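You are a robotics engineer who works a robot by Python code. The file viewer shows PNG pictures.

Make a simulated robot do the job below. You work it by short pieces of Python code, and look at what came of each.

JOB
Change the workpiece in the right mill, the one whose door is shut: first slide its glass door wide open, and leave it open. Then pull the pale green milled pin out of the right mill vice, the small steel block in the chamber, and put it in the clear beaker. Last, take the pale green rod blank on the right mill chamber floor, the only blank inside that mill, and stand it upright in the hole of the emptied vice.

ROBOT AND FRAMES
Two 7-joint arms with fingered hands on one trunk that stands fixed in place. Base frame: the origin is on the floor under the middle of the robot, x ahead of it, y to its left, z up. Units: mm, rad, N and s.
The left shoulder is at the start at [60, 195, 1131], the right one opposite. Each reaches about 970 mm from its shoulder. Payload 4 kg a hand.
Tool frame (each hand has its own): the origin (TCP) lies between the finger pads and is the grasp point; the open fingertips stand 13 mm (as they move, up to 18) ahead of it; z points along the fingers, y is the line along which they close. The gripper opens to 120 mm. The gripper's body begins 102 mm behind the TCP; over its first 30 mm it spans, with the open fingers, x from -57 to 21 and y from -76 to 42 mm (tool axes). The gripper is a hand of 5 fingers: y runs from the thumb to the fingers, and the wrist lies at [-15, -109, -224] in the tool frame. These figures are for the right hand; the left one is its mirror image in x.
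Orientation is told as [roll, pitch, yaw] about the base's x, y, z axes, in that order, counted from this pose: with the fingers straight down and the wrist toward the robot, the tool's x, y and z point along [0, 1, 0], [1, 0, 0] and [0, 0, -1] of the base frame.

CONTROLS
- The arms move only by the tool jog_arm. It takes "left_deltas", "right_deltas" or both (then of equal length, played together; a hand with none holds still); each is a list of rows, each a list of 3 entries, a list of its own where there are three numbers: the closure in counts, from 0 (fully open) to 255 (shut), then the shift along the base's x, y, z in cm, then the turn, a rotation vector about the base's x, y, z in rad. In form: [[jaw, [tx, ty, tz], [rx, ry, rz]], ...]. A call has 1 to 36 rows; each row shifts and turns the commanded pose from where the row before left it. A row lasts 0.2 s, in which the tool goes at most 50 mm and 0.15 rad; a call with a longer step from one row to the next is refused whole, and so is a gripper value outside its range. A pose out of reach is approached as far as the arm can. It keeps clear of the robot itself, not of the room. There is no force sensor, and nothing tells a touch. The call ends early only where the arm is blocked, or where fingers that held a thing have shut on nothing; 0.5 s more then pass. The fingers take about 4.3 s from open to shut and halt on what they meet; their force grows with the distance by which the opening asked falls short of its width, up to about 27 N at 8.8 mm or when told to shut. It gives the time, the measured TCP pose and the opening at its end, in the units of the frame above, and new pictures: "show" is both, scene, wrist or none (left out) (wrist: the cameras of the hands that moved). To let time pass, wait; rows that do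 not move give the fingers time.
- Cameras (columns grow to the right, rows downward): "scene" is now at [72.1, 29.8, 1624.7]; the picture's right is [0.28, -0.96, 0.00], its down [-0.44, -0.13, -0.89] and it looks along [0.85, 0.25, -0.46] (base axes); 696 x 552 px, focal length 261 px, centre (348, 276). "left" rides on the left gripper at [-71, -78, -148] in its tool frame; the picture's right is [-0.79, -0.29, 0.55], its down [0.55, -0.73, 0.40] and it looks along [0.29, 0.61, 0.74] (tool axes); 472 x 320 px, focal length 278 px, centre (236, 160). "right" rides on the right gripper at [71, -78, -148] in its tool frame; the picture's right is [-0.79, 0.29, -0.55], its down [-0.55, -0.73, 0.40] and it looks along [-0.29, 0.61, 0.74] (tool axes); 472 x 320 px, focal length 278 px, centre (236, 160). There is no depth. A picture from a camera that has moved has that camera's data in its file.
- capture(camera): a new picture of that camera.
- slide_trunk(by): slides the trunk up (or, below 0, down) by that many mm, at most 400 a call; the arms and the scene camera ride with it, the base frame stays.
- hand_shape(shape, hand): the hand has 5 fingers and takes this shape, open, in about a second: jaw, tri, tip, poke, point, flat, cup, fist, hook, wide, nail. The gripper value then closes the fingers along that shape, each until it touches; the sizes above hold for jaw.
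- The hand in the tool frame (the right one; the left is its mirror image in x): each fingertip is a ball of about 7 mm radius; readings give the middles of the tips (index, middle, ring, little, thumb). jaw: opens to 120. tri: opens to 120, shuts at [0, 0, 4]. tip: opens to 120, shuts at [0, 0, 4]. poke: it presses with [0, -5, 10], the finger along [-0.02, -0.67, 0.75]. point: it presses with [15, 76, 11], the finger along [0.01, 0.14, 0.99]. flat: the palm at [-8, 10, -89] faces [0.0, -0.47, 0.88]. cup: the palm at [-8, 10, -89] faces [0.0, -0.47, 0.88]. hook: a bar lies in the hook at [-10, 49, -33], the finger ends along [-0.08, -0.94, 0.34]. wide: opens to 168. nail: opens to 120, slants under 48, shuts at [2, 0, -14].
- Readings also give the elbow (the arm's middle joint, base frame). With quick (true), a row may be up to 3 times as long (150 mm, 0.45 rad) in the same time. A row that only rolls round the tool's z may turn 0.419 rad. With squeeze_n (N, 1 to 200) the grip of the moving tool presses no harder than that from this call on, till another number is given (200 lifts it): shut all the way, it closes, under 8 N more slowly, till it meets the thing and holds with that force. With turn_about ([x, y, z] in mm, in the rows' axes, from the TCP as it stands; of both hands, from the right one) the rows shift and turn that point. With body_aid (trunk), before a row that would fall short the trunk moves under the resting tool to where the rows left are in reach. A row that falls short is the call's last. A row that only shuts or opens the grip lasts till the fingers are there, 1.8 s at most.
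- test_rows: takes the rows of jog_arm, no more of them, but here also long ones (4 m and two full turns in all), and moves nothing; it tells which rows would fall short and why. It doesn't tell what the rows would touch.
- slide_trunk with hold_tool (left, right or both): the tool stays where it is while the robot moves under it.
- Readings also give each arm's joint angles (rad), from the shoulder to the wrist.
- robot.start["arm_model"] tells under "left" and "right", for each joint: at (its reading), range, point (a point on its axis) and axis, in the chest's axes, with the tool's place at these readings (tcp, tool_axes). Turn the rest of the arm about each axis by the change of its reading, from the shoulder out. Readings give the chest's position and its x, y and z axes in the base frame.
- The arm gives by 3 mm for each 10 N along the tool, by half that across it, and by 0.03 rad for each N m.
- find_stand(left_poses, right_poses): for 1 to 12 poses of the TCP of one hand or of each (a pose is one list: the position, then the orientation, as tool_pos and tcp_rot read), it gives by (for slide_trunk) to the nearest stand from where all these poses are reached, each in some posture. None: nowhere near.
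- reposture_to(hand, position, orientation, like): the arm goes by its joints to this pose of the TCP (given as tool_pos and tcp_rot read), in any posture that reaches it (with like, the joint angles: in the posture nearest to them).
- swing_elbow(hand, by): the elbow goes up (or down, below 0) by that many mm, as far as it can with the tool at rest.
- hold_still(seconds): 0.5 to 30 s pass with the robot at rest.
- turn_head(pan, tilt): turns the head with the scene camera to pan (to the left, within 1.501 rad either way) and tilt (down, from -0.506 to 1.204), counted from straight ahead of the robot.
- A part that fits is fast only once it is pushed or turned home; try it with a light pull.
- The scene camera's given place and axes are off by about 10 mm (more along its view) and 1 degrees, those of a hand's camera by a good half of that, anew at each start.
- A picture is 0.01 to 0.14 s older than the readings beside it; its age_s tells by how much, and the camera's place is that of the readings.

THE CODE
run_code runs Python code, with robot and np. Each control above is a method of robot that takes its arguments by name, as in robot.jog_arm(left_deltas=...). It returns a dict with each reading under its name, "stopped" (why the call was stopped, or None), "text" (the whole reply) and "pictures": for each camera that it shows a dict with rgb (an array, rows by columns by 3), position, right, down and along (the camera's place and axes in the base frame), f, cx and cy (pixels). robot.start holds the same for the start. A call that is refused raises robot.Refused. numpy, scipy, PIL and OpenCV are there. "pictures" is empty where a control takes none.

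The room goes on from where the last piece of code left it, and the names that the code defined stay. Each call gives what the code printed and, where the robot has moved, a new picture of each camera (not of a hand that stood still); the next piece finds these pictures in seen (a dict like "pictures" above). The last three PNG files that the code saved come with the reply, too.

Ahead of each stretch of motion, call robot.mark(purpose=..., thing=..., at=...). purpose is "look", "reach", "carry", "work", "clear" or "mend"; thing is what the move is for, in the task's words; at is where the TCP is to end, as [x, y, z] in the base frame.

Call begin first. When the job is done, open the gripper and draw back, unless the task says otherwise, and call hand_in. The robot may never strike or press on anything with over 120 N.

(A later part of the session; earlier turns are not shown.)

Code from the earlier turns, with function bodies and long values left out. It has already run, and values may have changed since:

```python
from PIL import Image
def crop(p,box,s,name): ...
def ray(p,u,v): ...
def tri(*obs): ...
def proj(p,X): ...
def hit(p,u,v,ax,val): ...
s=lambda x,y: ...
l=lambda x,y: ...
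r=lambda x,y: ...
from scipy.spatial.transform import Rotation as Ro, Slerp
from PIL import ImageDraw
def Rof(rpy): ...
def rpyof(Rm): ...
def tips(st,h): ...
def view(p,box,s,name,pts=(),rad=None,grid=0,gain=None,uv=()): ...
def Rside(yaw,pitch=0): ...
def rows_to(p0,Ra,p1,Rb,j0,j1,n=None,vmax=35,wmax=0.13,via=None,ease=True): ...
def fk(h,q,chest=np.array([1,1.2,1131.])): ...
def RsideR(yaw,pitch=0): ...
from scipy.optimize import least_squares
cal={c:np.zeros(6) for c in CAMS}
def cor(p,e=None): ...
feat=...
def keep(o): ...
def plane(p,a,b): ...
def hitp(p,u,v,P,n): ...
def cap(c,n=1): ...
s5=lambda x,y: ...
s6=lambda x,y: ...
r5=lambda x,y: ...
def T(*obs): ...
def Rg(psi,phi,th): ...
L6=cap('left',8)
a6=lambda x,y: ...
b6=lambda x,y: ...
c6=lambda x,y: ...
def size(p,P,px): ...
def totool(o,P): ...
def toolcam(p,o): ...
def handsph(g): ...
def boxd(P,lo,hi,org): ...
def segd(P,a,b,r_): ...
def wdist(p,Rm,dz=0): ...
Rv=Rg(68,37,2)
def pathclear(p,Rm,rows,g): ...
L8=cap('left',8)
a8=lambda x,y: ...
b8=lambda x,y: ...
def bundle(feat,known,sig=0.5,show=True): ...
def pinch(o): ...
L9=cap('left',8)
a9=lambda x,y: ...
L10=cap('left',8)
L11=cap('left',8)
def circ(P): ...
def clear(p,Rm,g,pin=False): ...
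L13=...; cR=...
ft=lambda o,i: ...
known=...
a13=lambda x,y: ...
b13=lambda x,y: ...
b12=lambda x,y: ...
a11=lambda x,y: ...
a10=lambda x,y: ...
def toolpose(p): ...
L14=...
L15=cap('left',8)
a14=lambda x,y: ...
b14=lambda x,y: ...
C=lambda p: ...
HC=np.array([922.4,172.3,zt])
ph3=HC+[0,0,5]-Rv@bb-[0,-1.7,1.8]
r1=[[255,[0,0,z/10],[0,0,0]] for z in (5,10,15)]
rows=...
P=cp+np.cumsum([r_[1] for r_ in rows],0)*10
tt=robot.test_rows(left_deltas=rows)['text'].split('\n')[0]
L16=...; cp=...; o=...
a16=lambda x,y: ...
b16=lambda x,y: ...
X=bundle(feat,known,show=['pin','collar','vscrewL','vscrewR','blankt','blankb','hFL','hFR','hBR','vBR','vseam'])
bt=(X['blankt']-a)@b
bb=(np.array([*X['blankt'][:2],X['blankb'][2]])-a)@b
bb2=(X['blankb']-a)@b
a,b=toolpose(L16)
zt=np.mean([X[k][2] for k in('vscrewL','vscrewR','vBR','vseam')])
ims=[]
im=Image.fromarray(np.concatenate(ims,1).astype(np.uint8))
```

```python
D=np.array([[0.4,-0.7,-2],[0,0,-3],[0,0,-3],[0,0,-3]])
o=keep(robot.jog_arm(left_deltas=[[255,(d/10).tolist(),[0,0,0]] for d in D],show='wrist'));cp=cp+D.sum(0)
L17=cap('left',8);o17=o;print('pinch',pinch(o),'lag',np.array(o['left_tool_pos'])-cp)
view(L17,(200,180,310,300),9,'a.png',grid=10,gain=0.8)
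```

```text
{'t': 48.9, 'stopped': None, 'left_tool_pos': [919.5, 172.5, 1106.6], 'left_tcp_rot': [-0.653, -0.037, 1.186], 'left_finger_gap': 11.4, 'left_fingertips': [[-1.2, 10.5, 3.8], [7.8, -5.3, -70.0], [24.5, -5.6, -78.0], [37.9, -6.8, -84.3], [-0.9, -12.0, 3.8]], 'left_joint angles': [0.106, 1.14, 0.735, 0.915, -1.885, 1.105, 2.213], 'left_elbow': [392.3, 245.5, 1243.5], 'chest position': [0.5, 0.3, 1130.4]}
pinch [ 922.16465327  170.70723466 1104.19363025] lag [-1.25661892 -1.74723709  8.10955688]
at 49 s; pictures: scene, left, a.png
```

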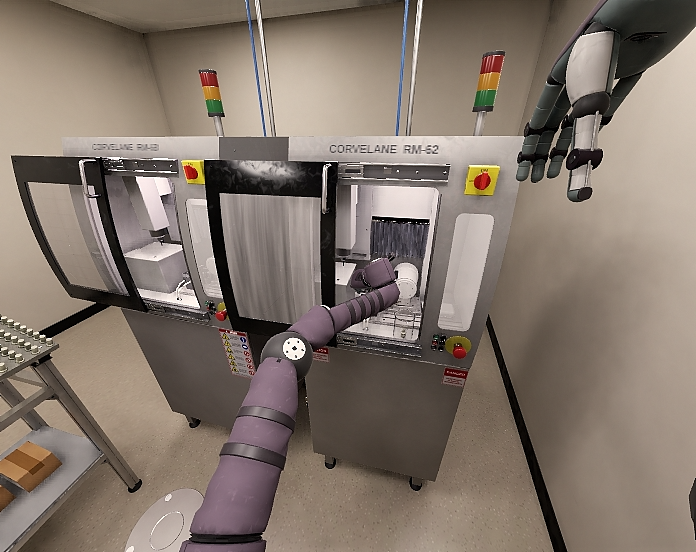

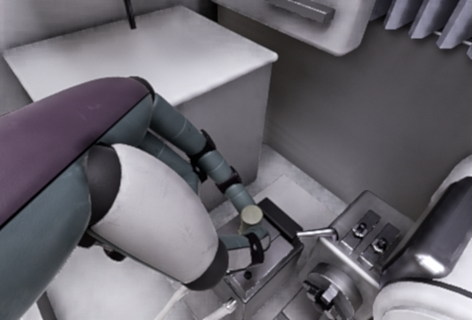

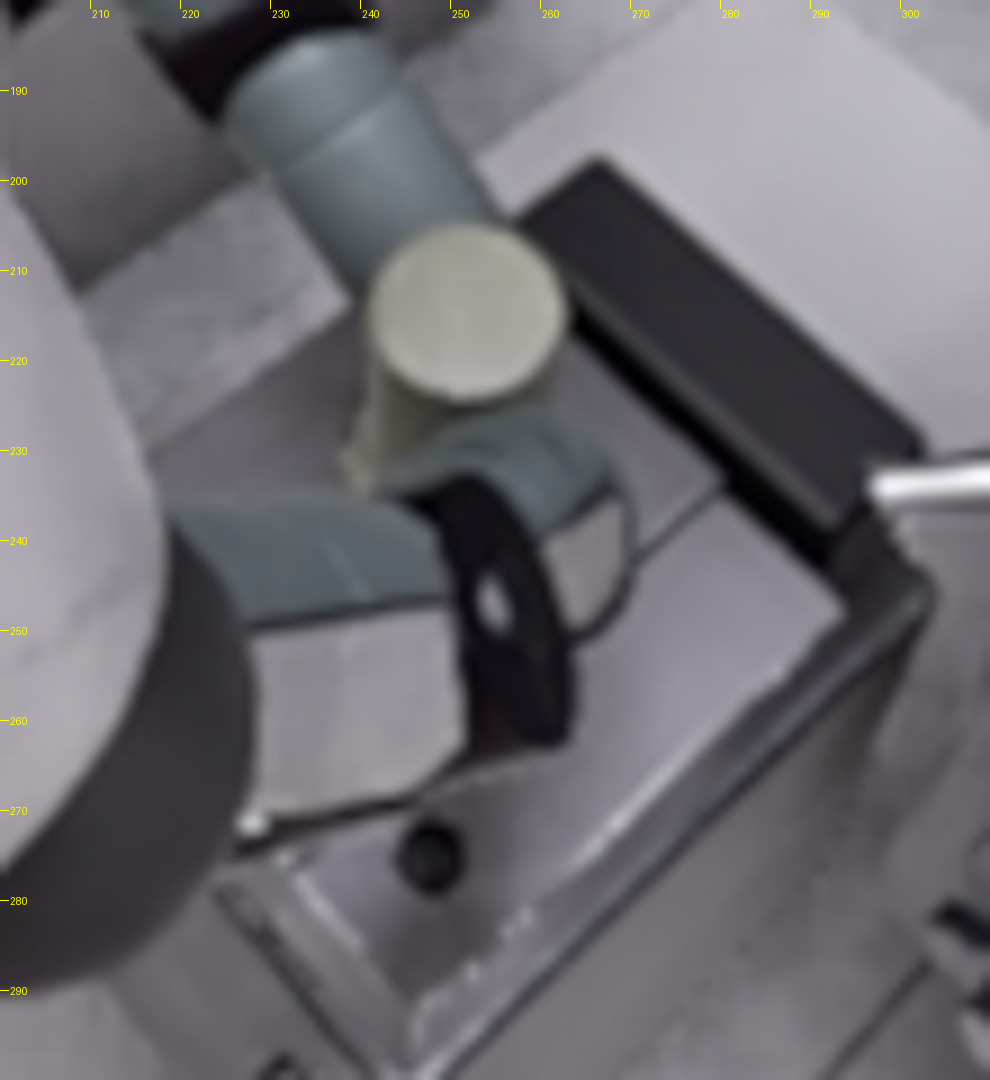

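```python
import cv2
from scipy.ndimage import map_coordinates
L17=cap('left',24)
a17=lambda x,y:(L17,200+x/9,180+y/9)
def gray(p): return np.asarray(p['rgb']).mean(2).astype(np.float32)
def track(p,q,u,v,guess,w=6):
    A=gray(p);B=gray(q);yy,xx=np.mgrid[-w:w+1,-w:w+1]
    Tm=map_coordinates(A,[v-.5+yy,u-.5+xx],order=3);Tm=(Tm-Tm.mean())/Tm.std()
    def f(d):
        I=map_coordinates(B,[d[1]-.5+yy,d[0]-.5+xx],order=3,output=float);return ((I-I.mean())/I.std()-Tm).ravel()
    s_=least_squares(f,guess,diff_step=1e-4);return s_.x,s_.cost/Tm.size
for n in ('vscrewR','barL','stylus','cutter','boxback','vBR','vseam'):
    _,u,v=[f for f in feat[n] if f[0] is L16][0]
    g=np.array([u,v])+proj(cor(L17),X[n])-proj(C(L16),X[n])
    uv,c=track(L16,L17,u,v,g);print(n,(uv-[u,v]).round(2),round(c,3))
    feat[n].append((L17,*uv))
X=bundle(feat,known,show=['pin','collar','blankt','hFL','hFR','hBR'])
for p in (L9,L10,L11,L16,L17):
    a,b=toolpose(p);print(a.round(2),rpyof(b).round(4),(a+b@bt).round(2),(a+b@bb).round(2))
ims=[]
for p in (L15,L16,L17):
    A=np.asarray(p['rgb'])[202:242,232:268];ch=(A[...,1]-A[...,2])/(A.mean(2)+10)
    ims.append(np.r_[(A*1.35).clip(0,255),np.repeat(((ch+.08)*1200).clip(0,255)[...,None],3,2)])
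im=Image.fromarray(np.concatenate(ims,1).astype(np.uint8));im.resize((im.width*12,im.height*12),Image.BICUBIC).save('a.png')
def ortho(p,z,c,half=20,k=10):
    g=(np.arange(2*half*k)+.5)/k-half;xx,yy=np.meshgrid(-g,-g,indexing='ij')
    P=np.stack([c[0]+xx,c[1]+yy,np.full_like(xx,z)],-1);q=C(p);d=P-q['position'];zz=d@q['along']
    u=q['cx']+q['f']*(d@q['right'])/zz;v=q['cy']+q['f']*(d@q['down'])/zz
    im=np.stack([map_coordinates(np.asarray(p['rgb'],float)[...,i],[v-.5,u-.5],order=3) for i in range(3)],-1)
    im=Image.fromarray((im*1.4).clip(0,255).astype(np.uint8));d=ImageDraw.Draw(im)
    cs=[(-(b+.05*a)*k+half*k,-(a-.05*b)*k+half*k) for a,b in ((9.5,9.5),(9.5,-9.5),(-9.5,-9.5),(-9.5,9.5),(9.5,9.5))];d.line(cs,fill=(255,0,0))
    return np.array(im)
oo=[ortho(p,1072.3,[921.7,171.8]) for p in (L6,L8,L9,L11,L13,L14)]
Image.fromarray(np.r_[np.concatenate(oo[:3],1),np.concatenate(oo[3:],1)]).save('b.png')
```

```text
vscrewR [ 0.55 -1.78] 0.078
barL [ 0.67 -2.55] 0.003
stylus [ 1.34 -2.69] 0.018
cutter [ 0.15 -7.37] 0.005
boxback [ 1.84 -3.53] 0.005
vBR [ 1.01 -2.55] 0.036
vseam [ 0.63 -2.53] 0.009
scene [-0.0147  0.008   0.0066] [-3.9  6.9 -3.8] sd [0.0032 0.0031 0.0032] [2.2 2.  1.6]
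left [ 0.0002 -0.0045  0.0027] [-4.5  2.4 -0.2] sd [0.0019 0.0021 0.0025] [0.6 0.7 1.5]
right [-0.0018  0.0051  0.0048] [ 3.1  0.  -6.8] sd [0.0034 0.0039 0.0035] [3.  2.5 2.4]
pin [ 921.7  172.4 1095. ] sd [1.3 1.1 2.4] [0.3, 0.2, 0.2, 0.1]
blankt [ 824.7  122.  1017.6] sd [1.3 1.  2.7] [0.4, 0.7, 0.8, 0.3, 0.1, 0.1]
collar [ 921.2  171.7 1076. ] sd [1.2 1.  2.3] [0.3, 0.5, 0.8, 0.2, 0.1, 0.0]
hFL [ 912.   180.8 1071.4] sd [1.  0.9 1.7] [0.1, 0.4, 0.5]
hFR [ 912.6  161.8 1071.9] sd [0.9 0.8 1.7] [0.5, 0.6, 0.5, 0.5]
hBR [ 932.3  162.9 1071.3] sd [1.  0.8 1.6] [1.1, 0.3, 0.3, 0.1, 0.1]
known [[-0.1, 0.5], [-0.2, -0.3], [-0.4, -0.2], [-1.0, 0.2], [-0.6, -0.6], [0.1, -1.2], [0.5, 0.1], [0.1, 0.4], [-0.9, -1.9], [-0.6, -0.5], [0.5, 1.9], [-0.1, 3.6]]
[ 919.89  171.89 1089.48] [-0.6451 -0.0379  1.1806] [ 921.82  170.8  1093.75] [ 921.88  170.98 1055.57]
[ 920.4   173.58 1089.55] [-0.645  -0.0374  1.1821] [ 922.33  172.5  1093.82] [ 922.38  172.66 1055.65]
[ 919.86  173.21 1132.97] [-0.6445 -0.0369  1.1834] [ 921.79  172.13 1137.25] [ 921.82  172.28 1099.07]
[ 920.2   172.87 1110.98] [-0.6451 -0.0338  1.1833] [ 922.14  171.8  1115.25] [ 922.14  171.84 1077.08]
[ 919.86  173.06 1106.78] [-0.6518 -0.0361  1.1849] [ 921.77  172.   1111.07] [ 922.04  172.02 1072.9 ]
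at 49 s; pictures: a.png, b.png
```

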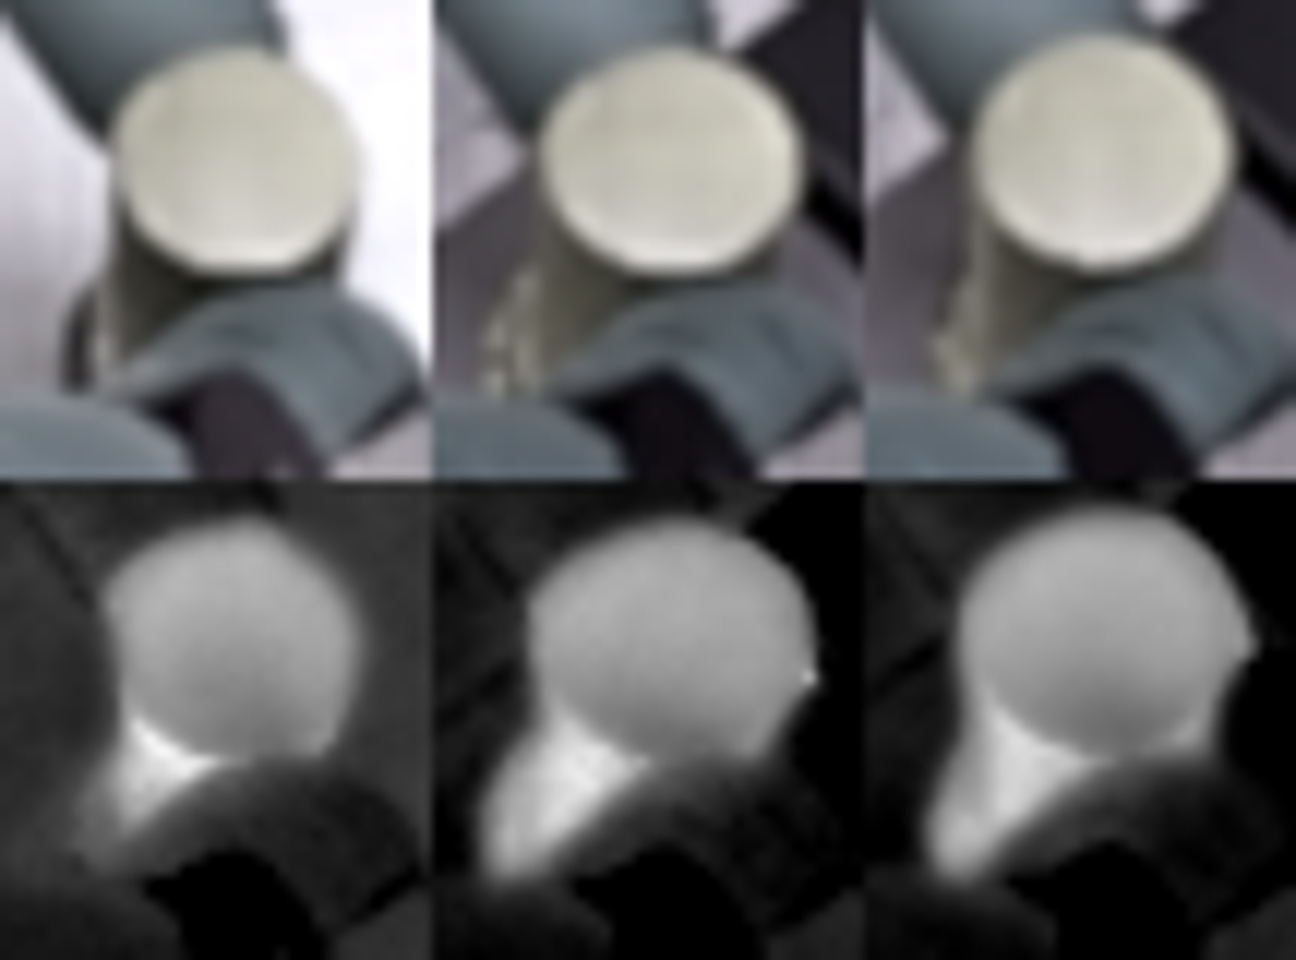

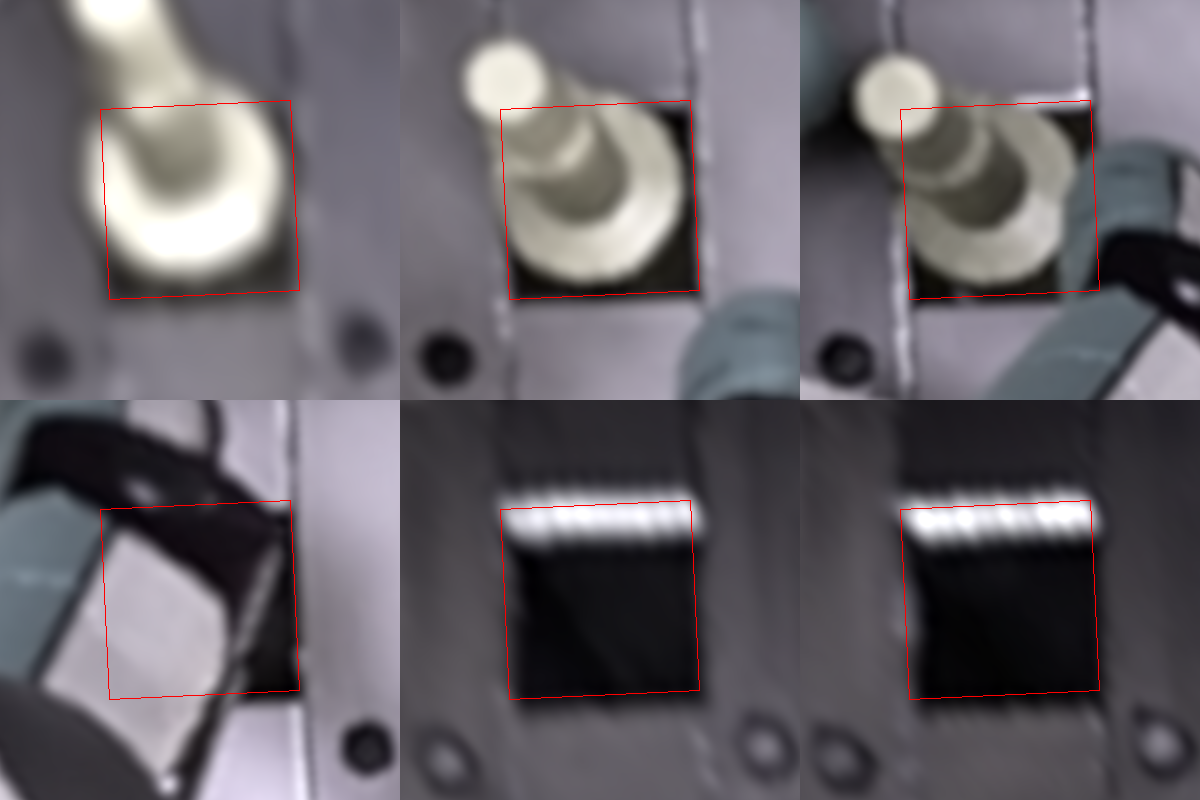

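```python
def locate(p,ref=None,names=('vscrewR','barL','stylus','cutter','boxback','vBR','vseam')):
    ref=ref or L16;ob=[]
    for n in names:
        f=[f for f in feat[n] if f[0] is ref]
        if not f: continue
        _,u,v=f[0];g=np.array([u,v])+proj(cor(p),X[n])-proj(C(ref),X[n])
        if g[1]<9: continue
        uv,c=track(ref,p,u,v,g)
        if c<0.15: ob.append((X[n],uv-[u,v]+proj(C(ref),X[n])))
    f=lambda e:np.r_[np.concatenate([(proj(cor(p,cal['left']+e),P)-uv)/.3 for P,uv in ob]),e/np.array([.0015]*3+[1]*3)]
    s_=least_squares(f,np.zeros(6));p['e']=s_.x;a,b=toolpose(p)
    print(len(ob),round(s_.cost,1),'pose',a.round(2),rpyof(b).round(4),'lag',(a-cp).round(1),'foot if upright',(a+b@bb).round(1))
def strip(ps,name):
    ims=[]
    for p in ps:
        A=np.asarray(p['rgb'])[202:242,232:268];ch=(A[...,1]-A[...,2])/(A.mean(2)+10)
        ims.append(np.r_[(A*1.35).clip(0,255),np.repeat(((ch+.08)*1200).clip(0,255)[...,None],3,2)])
    im=Image.fromarray(np.concatenate(ims,1).astype(np.uint8));im.resize((im.width*12,im.height*12),Image.BICUBIC).save(name)
robot.mark(purpose='mend',thing='pale green rod blank',at=[920,175,1100])
D=np.array([[0,0.3,3.7],[-0.2,1.0,0],[0,0.7,0]])
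o=keep(robot.jog_arm(left_deltas=[[255,(d/10).tolist(),[0,0,0]] for d in D],show='wrist'));cp=cp+D.sum(0)
L18=cap('left',16);o18=o;locate(L18)
view(L18,(200,180,310,300),9,'a.png',grid=10,gain=0.8);strip([L16,L17,L18],'b.png')
```

```text
{'t': 49.7, 'stopped': None, 'left_tool_pos': [919.5, 173.0, 1106.6], 'left_tcp_rot': [-0.648, -0.036, 1.184], 'left_finger_gap': 11.4, 'left_fingertips': [[-1.2, 10.5, 3.8], [7.8, -5.3, -70.0], [24.5, -5.6, -78.0], [37.9, -6.8, -84.3], [-0.9, -12.0, 3.8]], 'left_joint angles': [0.106, 1.138, 0.733, 0.915, -1.88, 1.107, 2.21], 'left_elbow': [394.0, 246.5, 1243.0], 'chest position': [3.3, 0.2, 1129.9]}
7 3.3 pose [ 919.95  173.32 1106.98] [-0.6505 -0.0331  1.1839] lag [-0.6 -2.9  4.8] foot if upright [ 922.   172.2 1073.1]
at 50 s; pictures: scene, a.png, b.png
```

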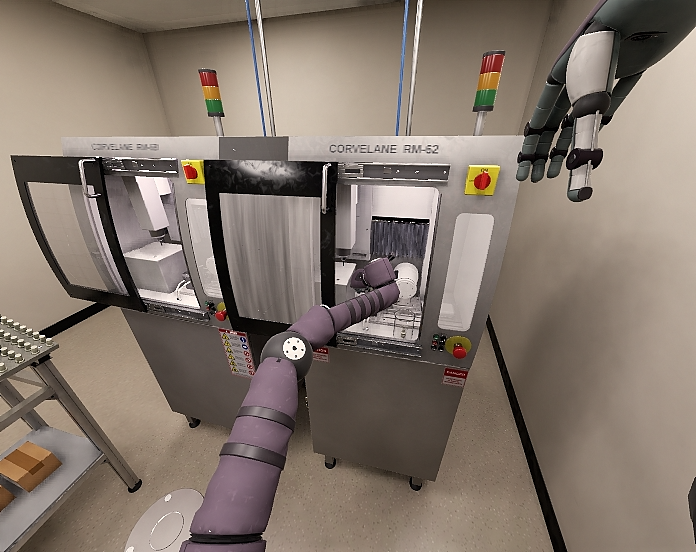

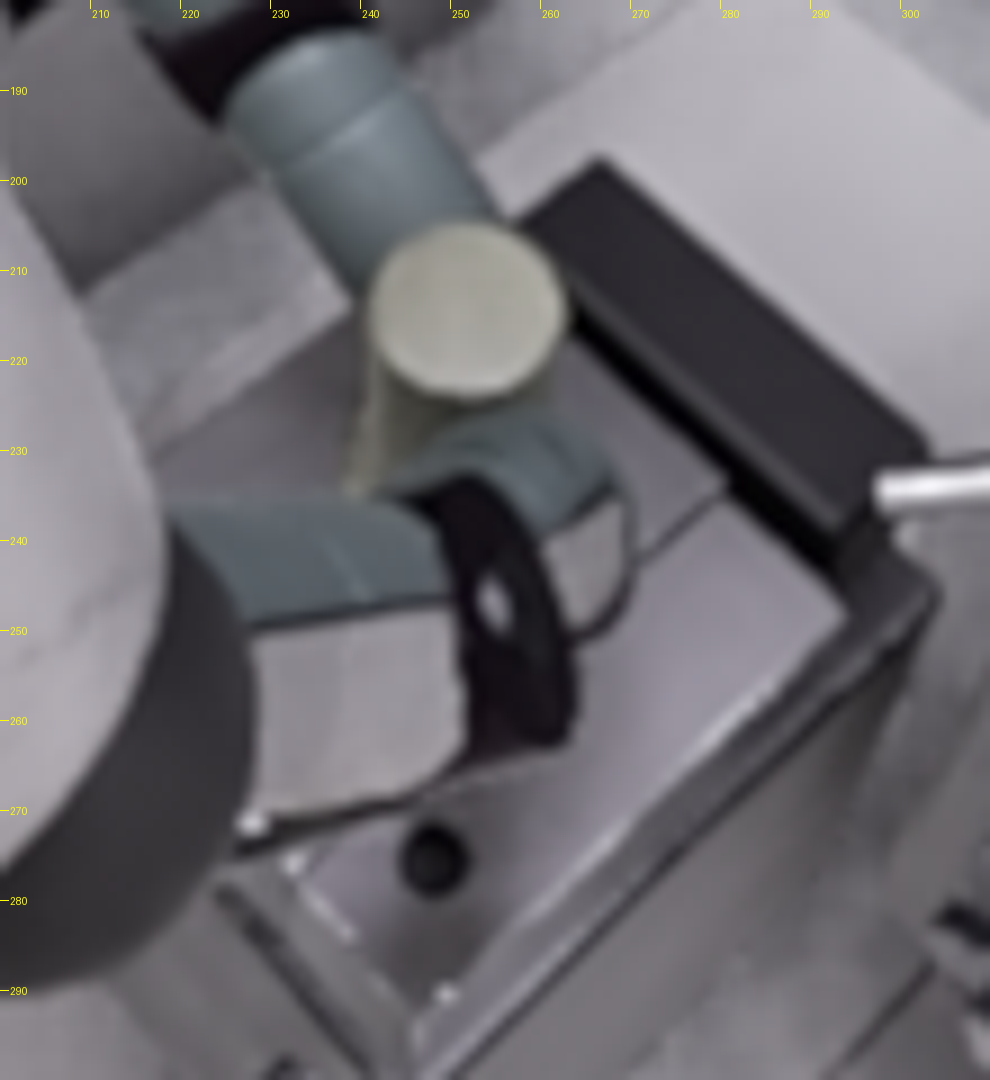

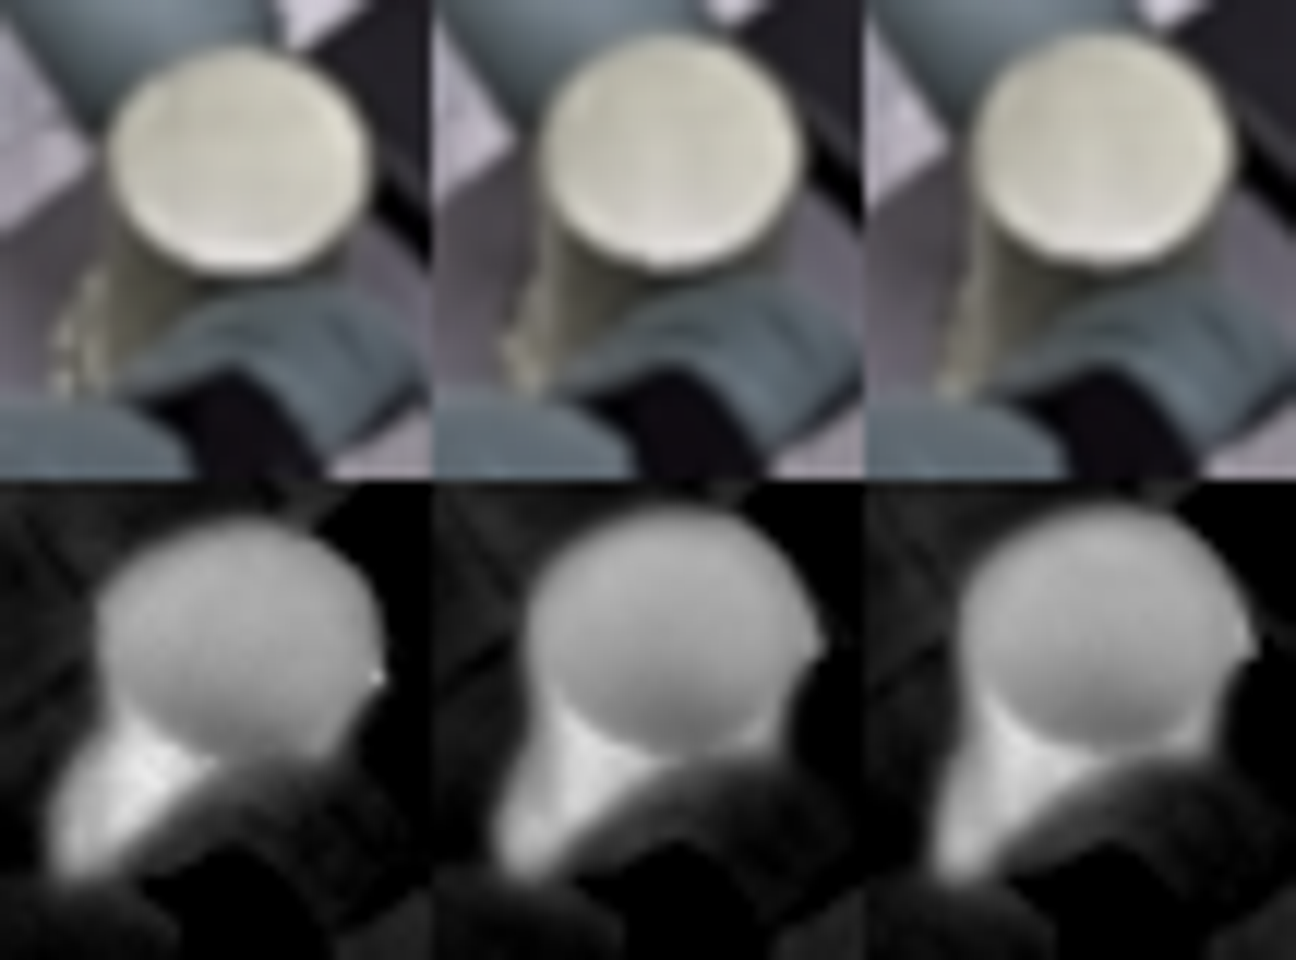

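```python
def lin(p): return (np.asarray(p['rgb'],float)/255)**2.2
def edge(p,c,n,half=2.5,mode='rgb'):
    A=np.asarray(p['rgb'],float);t=np.arange(-half,half+.01,.1);n=np.array(n)/np.linalg.norm(n)
    pr=np.stack([map_coordinates(A[...,i],[c[1]-.5+t*n[1],c[0]-.5+t*n[0]],order=3) for i in range(3)],-1)
    if mode=='rgb': g=np.linalg.norm(np.gradient(pr,axis=0),axis=1)
    else: g=(-np.gradient(pr[:,1]-pr[:,2])).clip(0)
    w=(g-.6*g.max()).clip(0);return np.array(c)+n*(w@t)/w.sum(),g.max()*10
def topfit(p,c0):
    pts=[]
    for a in np.radians(np.arange(0,360,8)):
        n=np.array([np.cos(a),np.sin(a)]);e,g=edge(p,np.array(c0)+n*[10.6,9.4],n,1.8)
        if g>14: pts.append(e)
    pts=np.array(pts,np.float32);return pts,cv2.fitEllipse(pts)
ims=[]
for p,c0 in ((L14,(252,215.9)),(L15,(251.8,215.3)),(L16,(252,215.3)),(L18,(252,214.5))):
    pts,el=topfit(p,c0);print(len(pts),np.round(el[0],2),np.round(el[1],2),round(el[2]))
    view(p,(232,202,268,240),16,'t.png',uv=pts,gain=0.7);ims.append(np.array(Image.open('t.png')))
Image.fromarray(np.r_[np.concatenate(ims[:2],1),np.concatenate(ims[2:],1)]).save('a.png')
for p in (L14,L15,L16,L17,L18):
    print('left',[round(edge(p,(241.3 if v<225 else 238.8,v),(-1,0),3,'ch')[0][0],1) for v in np.arange(218.5,235,1.5)],'right',[round(edge(p,(260.5,v),(1,0),2.5,'ch')[0][0],1) for v in (222.5,224)])
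```

```text
45 [252.09 215.98] [17.92 21.67] 101
45 [251.72 215.5 ] [18.48 21.82] 97
45 [252.01 215.42] [18.4  21.49] 94
45 [251.83 214.41] [18.94 21.39] 88
left [np.float64(241.5), np.float64(241.5), np.float64(241.6), np.float64(241.5), np.float64(241.1), np.float64(240.7), np.float64(239.7), np.float64(238.4), np.float64(238.1), np.float64(238.0), np.float64(237.8)] right [np.float64(261.4), np.float64(260.9)]
left [np.float64(241.7), np.float64(241.6), np.float64(241.6), np.float64(241.4), np.float64(240.6), np.float64(240.1), np.float64(239.1), np.float64(238.5), np.float64(238.0), np.float64(237.1), np.float64(237.1)] right [np.float64(260.8), np.float64(260.7)]
left [np.float64(240.8), np.float64(240.9), np.float64(240.8), np.float64(240.8), np.float64(239.5), np.float64(238.2), np.float64(237.3), np.float64(236.7), np.float64(236.4), np.float64(236.5), np.float64(236.5)] right [np.float64(261.2), np.float64(261.0)]
left [np.float64(240.6), np.float64(240.8), np.float64(240.7), np.float64(240.6), np.float64(240.1), np.float64(239.1), np.float64(238.4), np.float64(237.9), np.float64(237.5), np.float64(237.7), np.float64(237.8)] right [np.float64(261.5), np.float64(261.5)]
left [np.float64(240.7), np.float64(240.8), np.float64(240.8), np.float64(240.9), np.float64(240.4), np.float64(239.2), np.float64(238.6), np.float64(238.4), np.float64(238.0), np.float64(238.0), np.float64(238.0)] right [np.float64(261.6), np.float64(261.5)]
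at 50 s; pictures: t.png, a.png
```

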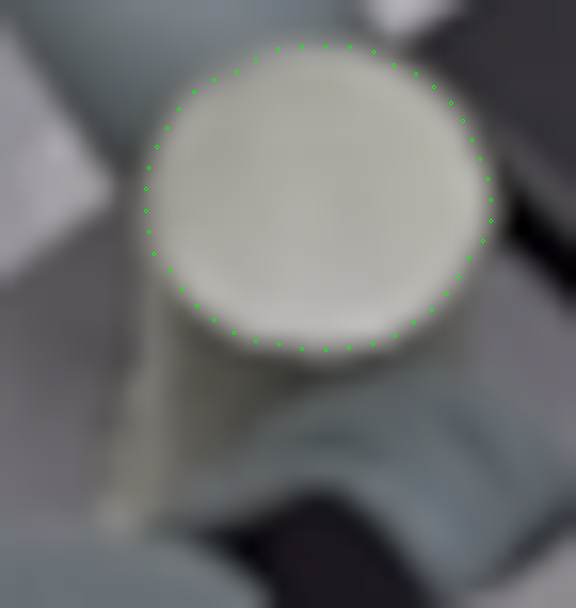

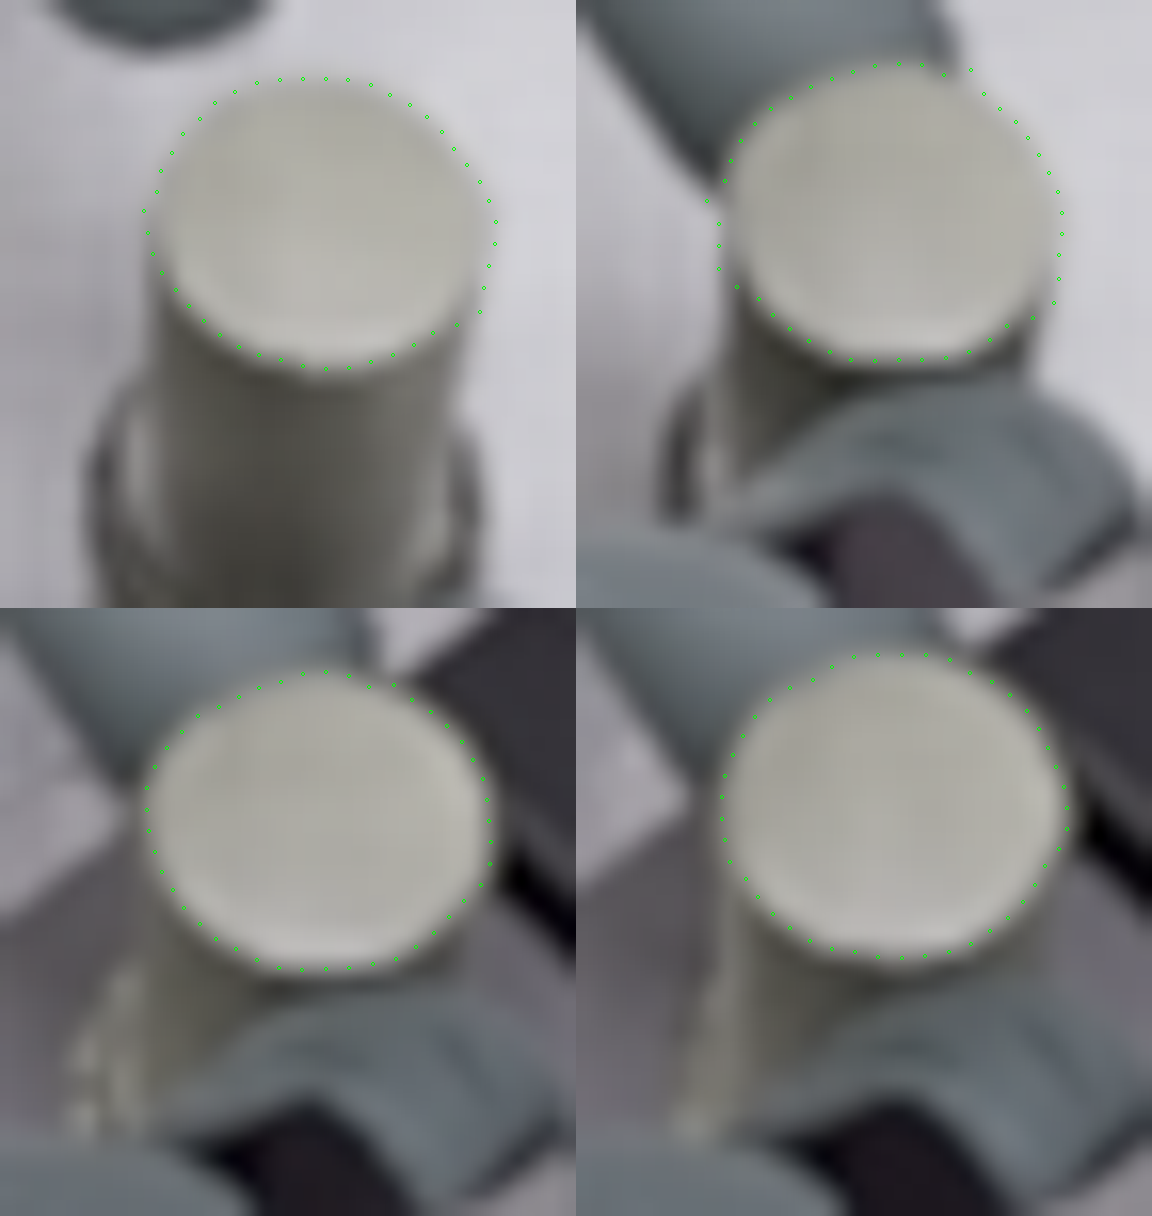

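```python
def step(D,j=255,**k):
    global cp,o
    D=np.array(D,float);o=keep(robot.jog_arm(left_deltas=[[j,(d/10).tolist(),[0,0,0]] for d in D],**k));cp=cp+D.sum(0)
    p=cap('left',16);locate(p);return p
def blankinfo(p,c0=(252,214.8)):
    pts,el=topfit(p,c0);print('top',np.round(el[0],2),np.round(el[1],2),round(el[2]))
    print('left',[round(float(edge(p,(241.3 if v<225 else 238.8,v),(-1,0),3,'ch')[0][0]),1) for v in np.arange(218.5,235,1.5)])
robot.mark(purpose='mend',thing='pale green rod blank',at=[918,172,1100])
L19=step([[0,0,5],[-2.2,-3.0,0]]);blankinfo(L19)
view(L19,(200,180,310,300),9,'a.png',grid=10,gain=0.8);strip([L16,L18,L19],'b.png')
```

```text
{'t': 51.0, 'stopped': None, 'left_tool_pos': [917.5, 172.6, 1108.5], 'left_tcp_rot': [-0.645, -0.034, 1.185], 'left_finger_gap': 10.7, 'left_fingertips': [[-1.6, 12.0, 4.2], [7.8, -5.3, -70.0], [24.5, -5.6, -78.0], [37.9, -6.8, -84.3], [-0.2, -11.7, 4.4]], 'left_joint angles': [0.105, 1.129, 0.731, 0.927, -1.873, 1.114, 2.211], 'left_elbow': [391.8, 248.4, 1246.1], 'chest position': [2.3, 0.5, 1129.5]}
6 2.7 pose [ 917.93  171.64 1108.6 ] [-0.6466 -0.0323  1.1844] lag [-0.4 -1.6  1.4] foot if upright [ 919.9  170.5 1074.7]
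top [251.71 214.8 ] [18.6  21.43] 89
left [240.5, 240.5, 240.3, 240.2, 239.4, 238.5, 237.8, 237.2, 236.9, 236.8, 236.8]
at 51 s; pictures: scene, a.png, b.png
```

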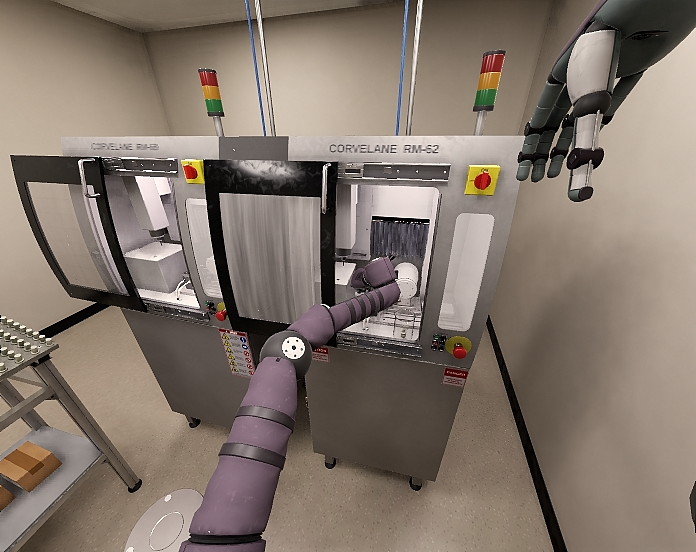

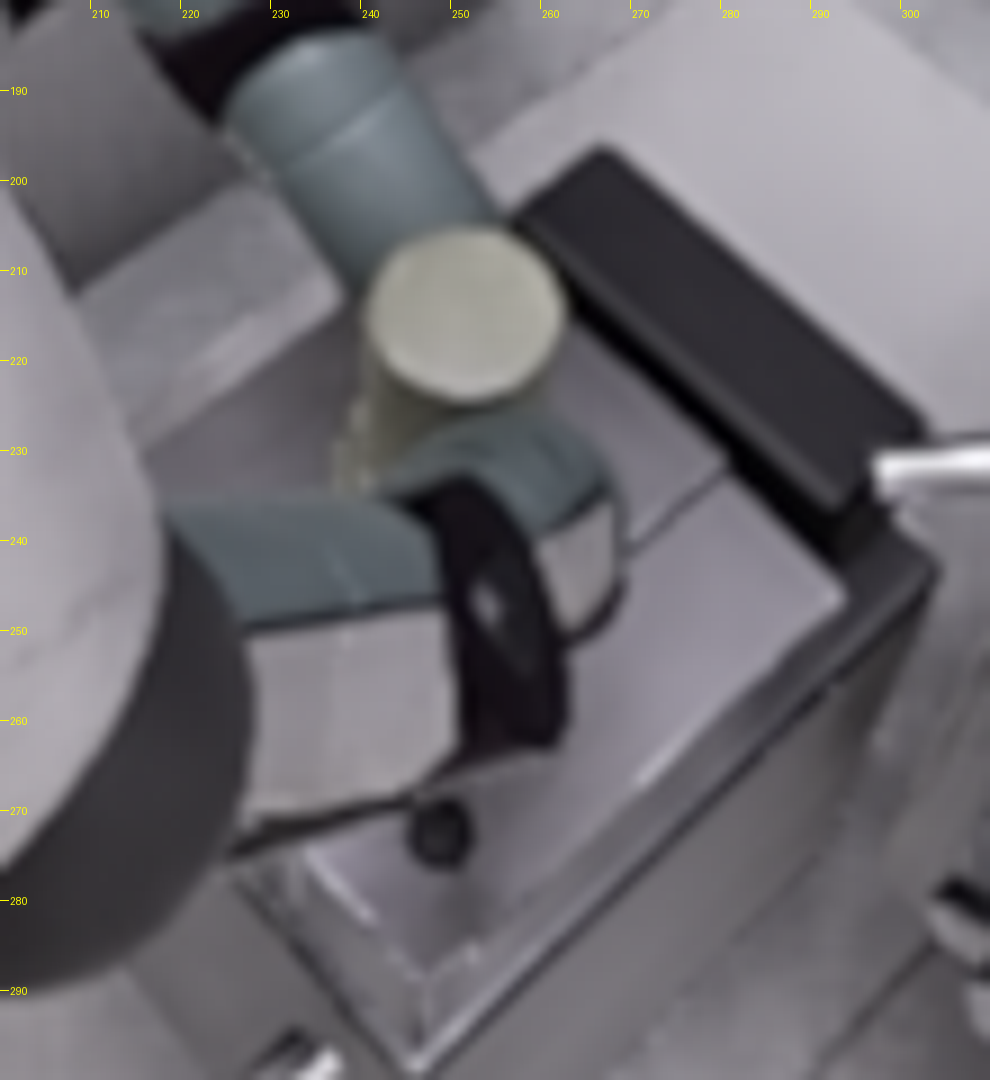

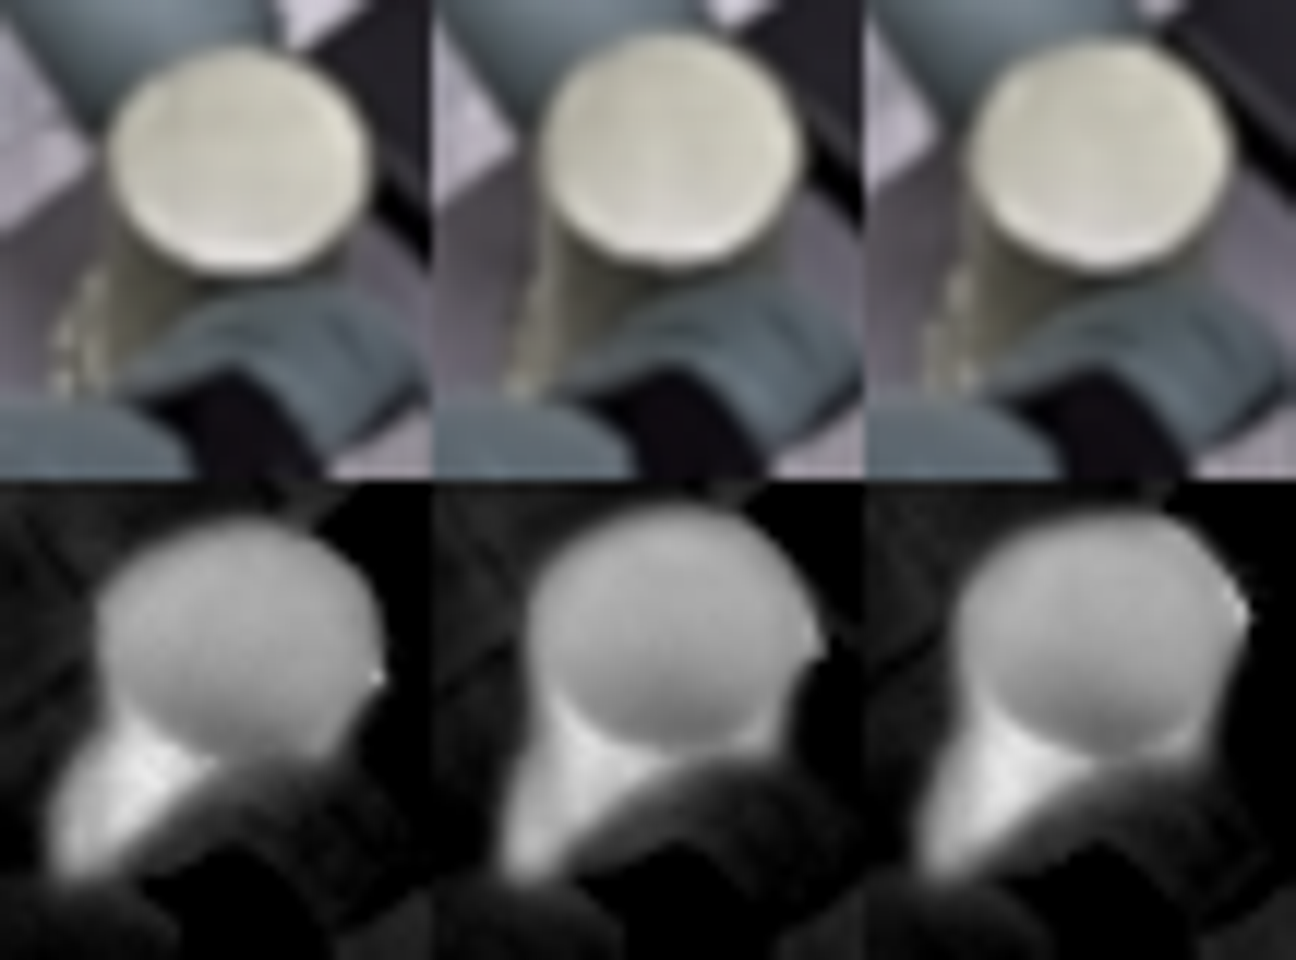

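```python
L20=step([[0.9,0.3,0],[0,0,-2.5],[0,0,-2.5]]);blankinfo(L20)
view(L20,(200,180,310,300),9,'a.png',grid=10,gain=0.8);strip([L18,L19,L20],'b.png')
```

```text
{'t': 51.9, 'stopped': None, 'left_tool_pos': [919.3, 172.6, 1107.0], 'left_tcp_rot': [-0.649, -0.036, 1.185], 'left_finger_gap': 10.7, 'left_fingertips': [[-1.6, 12.0, 4.2], [7.8, -5.3, -70.0], [24.5, -5.6, -78.0], [37.9, -6.8, -84.3], [-1.1, -11.9, 3.3]], 'left_joint angles': [0.103, 1.134, 0.728, 0.922, -1.876, 1.108, 2.215], 'left_elbow': [390.9, 244.2, 1244.6], 'chest position': [1.9, 0.5, 1129.6]}
7 5.1 pose [ 918.96  171.82 1107.12] [-0.6488 -0.0352  1.1852] lag [-0.3 -1.7  4.9] foot if upright [ 921.   170.8 1073.2]
top [251.81 213.3 ] [18.48 21.34] 93
left [240.9, 240.7, 240.7, 240.6, 239.6, 238.7, 238.2, 237.8, 237.4, 237.6, 237.8]
at 52 s; pictures: scene, a.png, b.png
```

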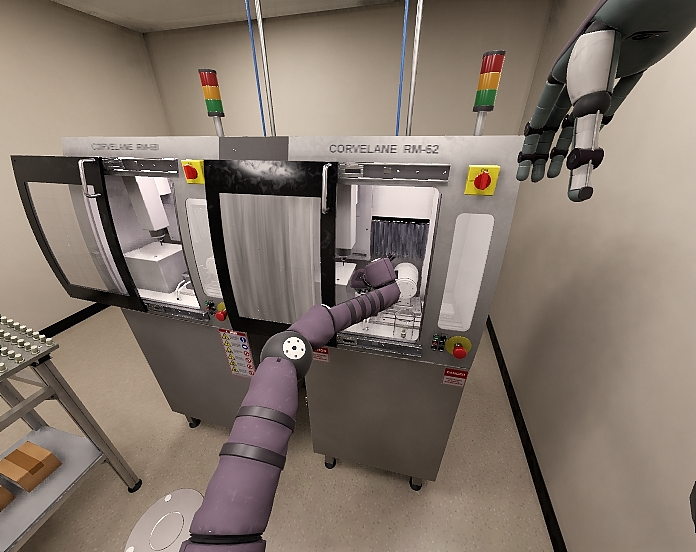

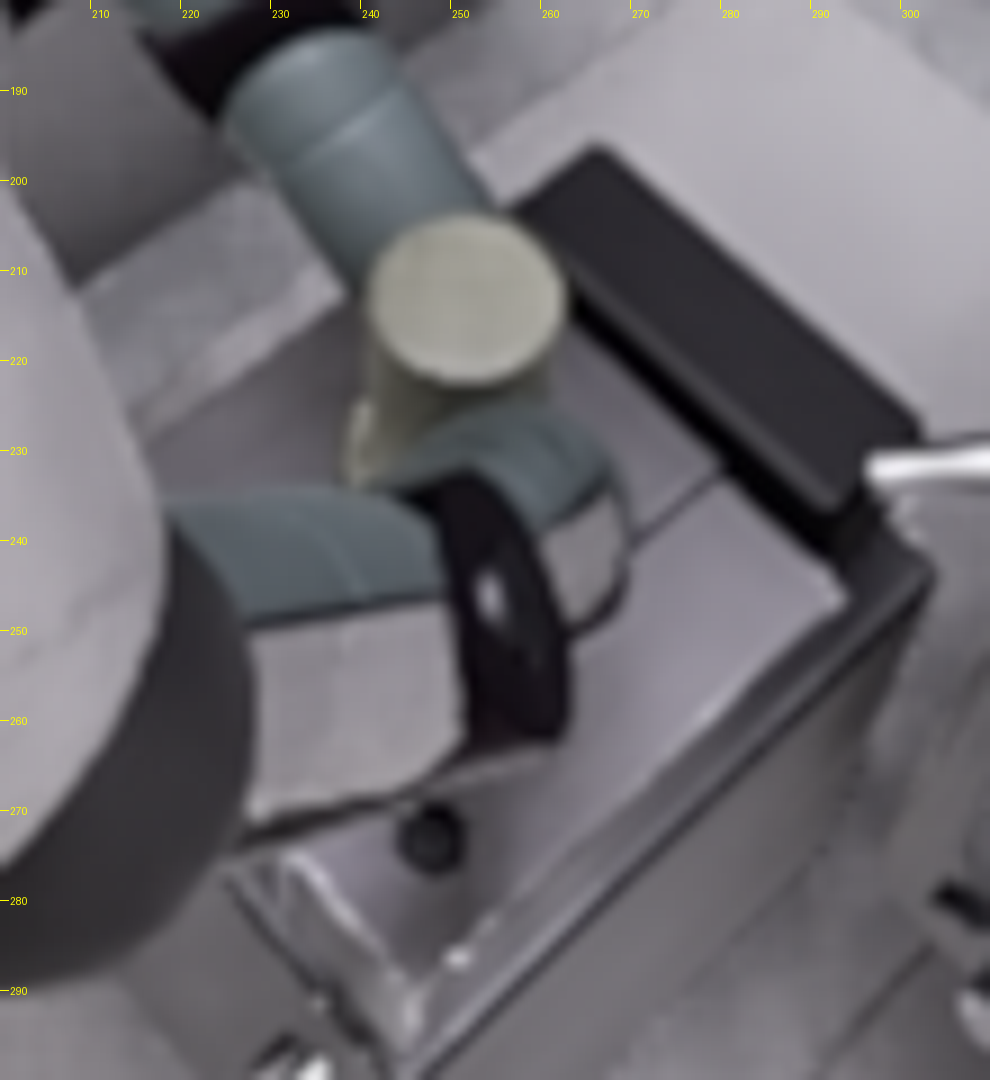

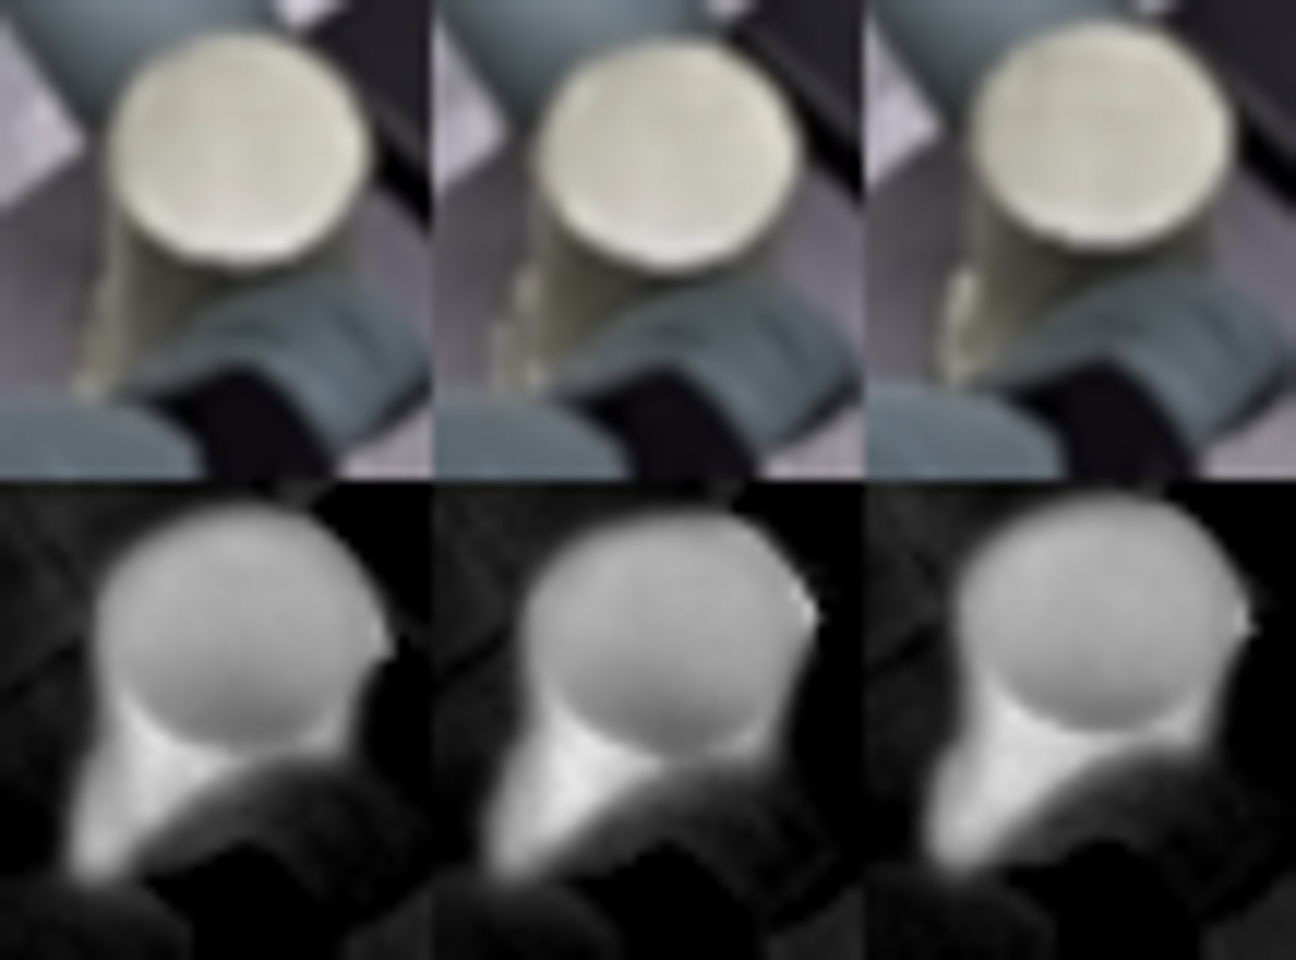

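```python
LAG=np.array([-0.3,-1.7,1.5])
uu=np.array([1,-1,0])/2**.5;ax=np.cross([0,0,1],uu)
def footrows(way,j=255):
    p,Rm=cp.copy(),cR.copy();rows=[]
    for x,y,z,t in way:
        Rn=Ro.from_rotvec(ax*np.radians(t)).as_matrix()@Rv;pn=np.array([x,y,z])-Rn@bb-LAG
        rows.append([j,((pn-p)/10).tolist(),Ro.from_matrix(Rn@Rm.T).as_rotvec().tolist()]);p,Rm=pn,Rn
    return rows,p,Rm
def footgo(way,**k):
    global cp,cR,o
    rows,p,Rm=footrows(way);print(pathclear(cp,cR,rows,12));tt=robot.test_rows(left_deltas=rows)['text'].split('\n')[0];print(tt)
    assert tt.startswith('every')
    o=keep(robot.jog_arm(left_deltas=rows,**k));cp,cR=p,Rm
    q=cap('left',16);locate(q);blankinfo(q);return q
print('now',cp+cR@bb+LAG)
robot.mark(purpose='mend',thing='pale green rod blank',at=[924,168,1102])
L21=footgo([(921,171,1075.5,0),(920,172.7,1076.5,3.5),(919,174.3,1076,7),(919,174.3,1073.5,7),(919,174.3,1071,7),
 (920,173.3,1070.6,7),(921,172.3,1070.3,7),(922,171.3,1070,7),(923,170.3,1069.7,7),(924,169.3,1069.4,7)])
view(L21,(200,180,310,300),9,'a.png',grid=10,gain=0.8);strip([L19,L20,L21],'b.png')
```

```text
now [ 920.93440781  170.84788218 1069.79215135]
{'box': 17, 'vice': 19}
every row is in reach
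{'t': 54.5, 'stopped': None, 'left_tool_pos': [925.1, 167.3, 1103.5], 'left_tcp_rot': [-0.534, -0.085, 1.183], 'left_finger_gap': 10.5, 'left_fingertips': [[-1.6, 12.0, 4.2], [7.8, -5.3, -70.0], [24.5, -5.6, -78.0], [37.9, -6.8, -84.3], [0.2, -11.6, 4.0]], 'left_joint angles': [-0.066, 1.29, 0.681, 0.532, -1.794, 1.171, 1.937], 'left_elbow': [402.9, 174.9, 1211.9], 'chest position': [2.3, 0.3, 1129.5]}
6 11.7 pose [ 925.9   166.2  1103.39] [-0.5338 -0.0868  1.1815] lag [ 0.6 -2.9  1.6] foot if upright [ 925.   168.3 1069.5]
top [253.25 214.52] [18.27 21.24] 108
left [240.1, 239.6, 238.9, 238.4, 238.4, 236.0, 235.9, 235.9, 237.6, 237.3, 237.1]
at 54 s; pictures: scene, left, a.png, b.png
```

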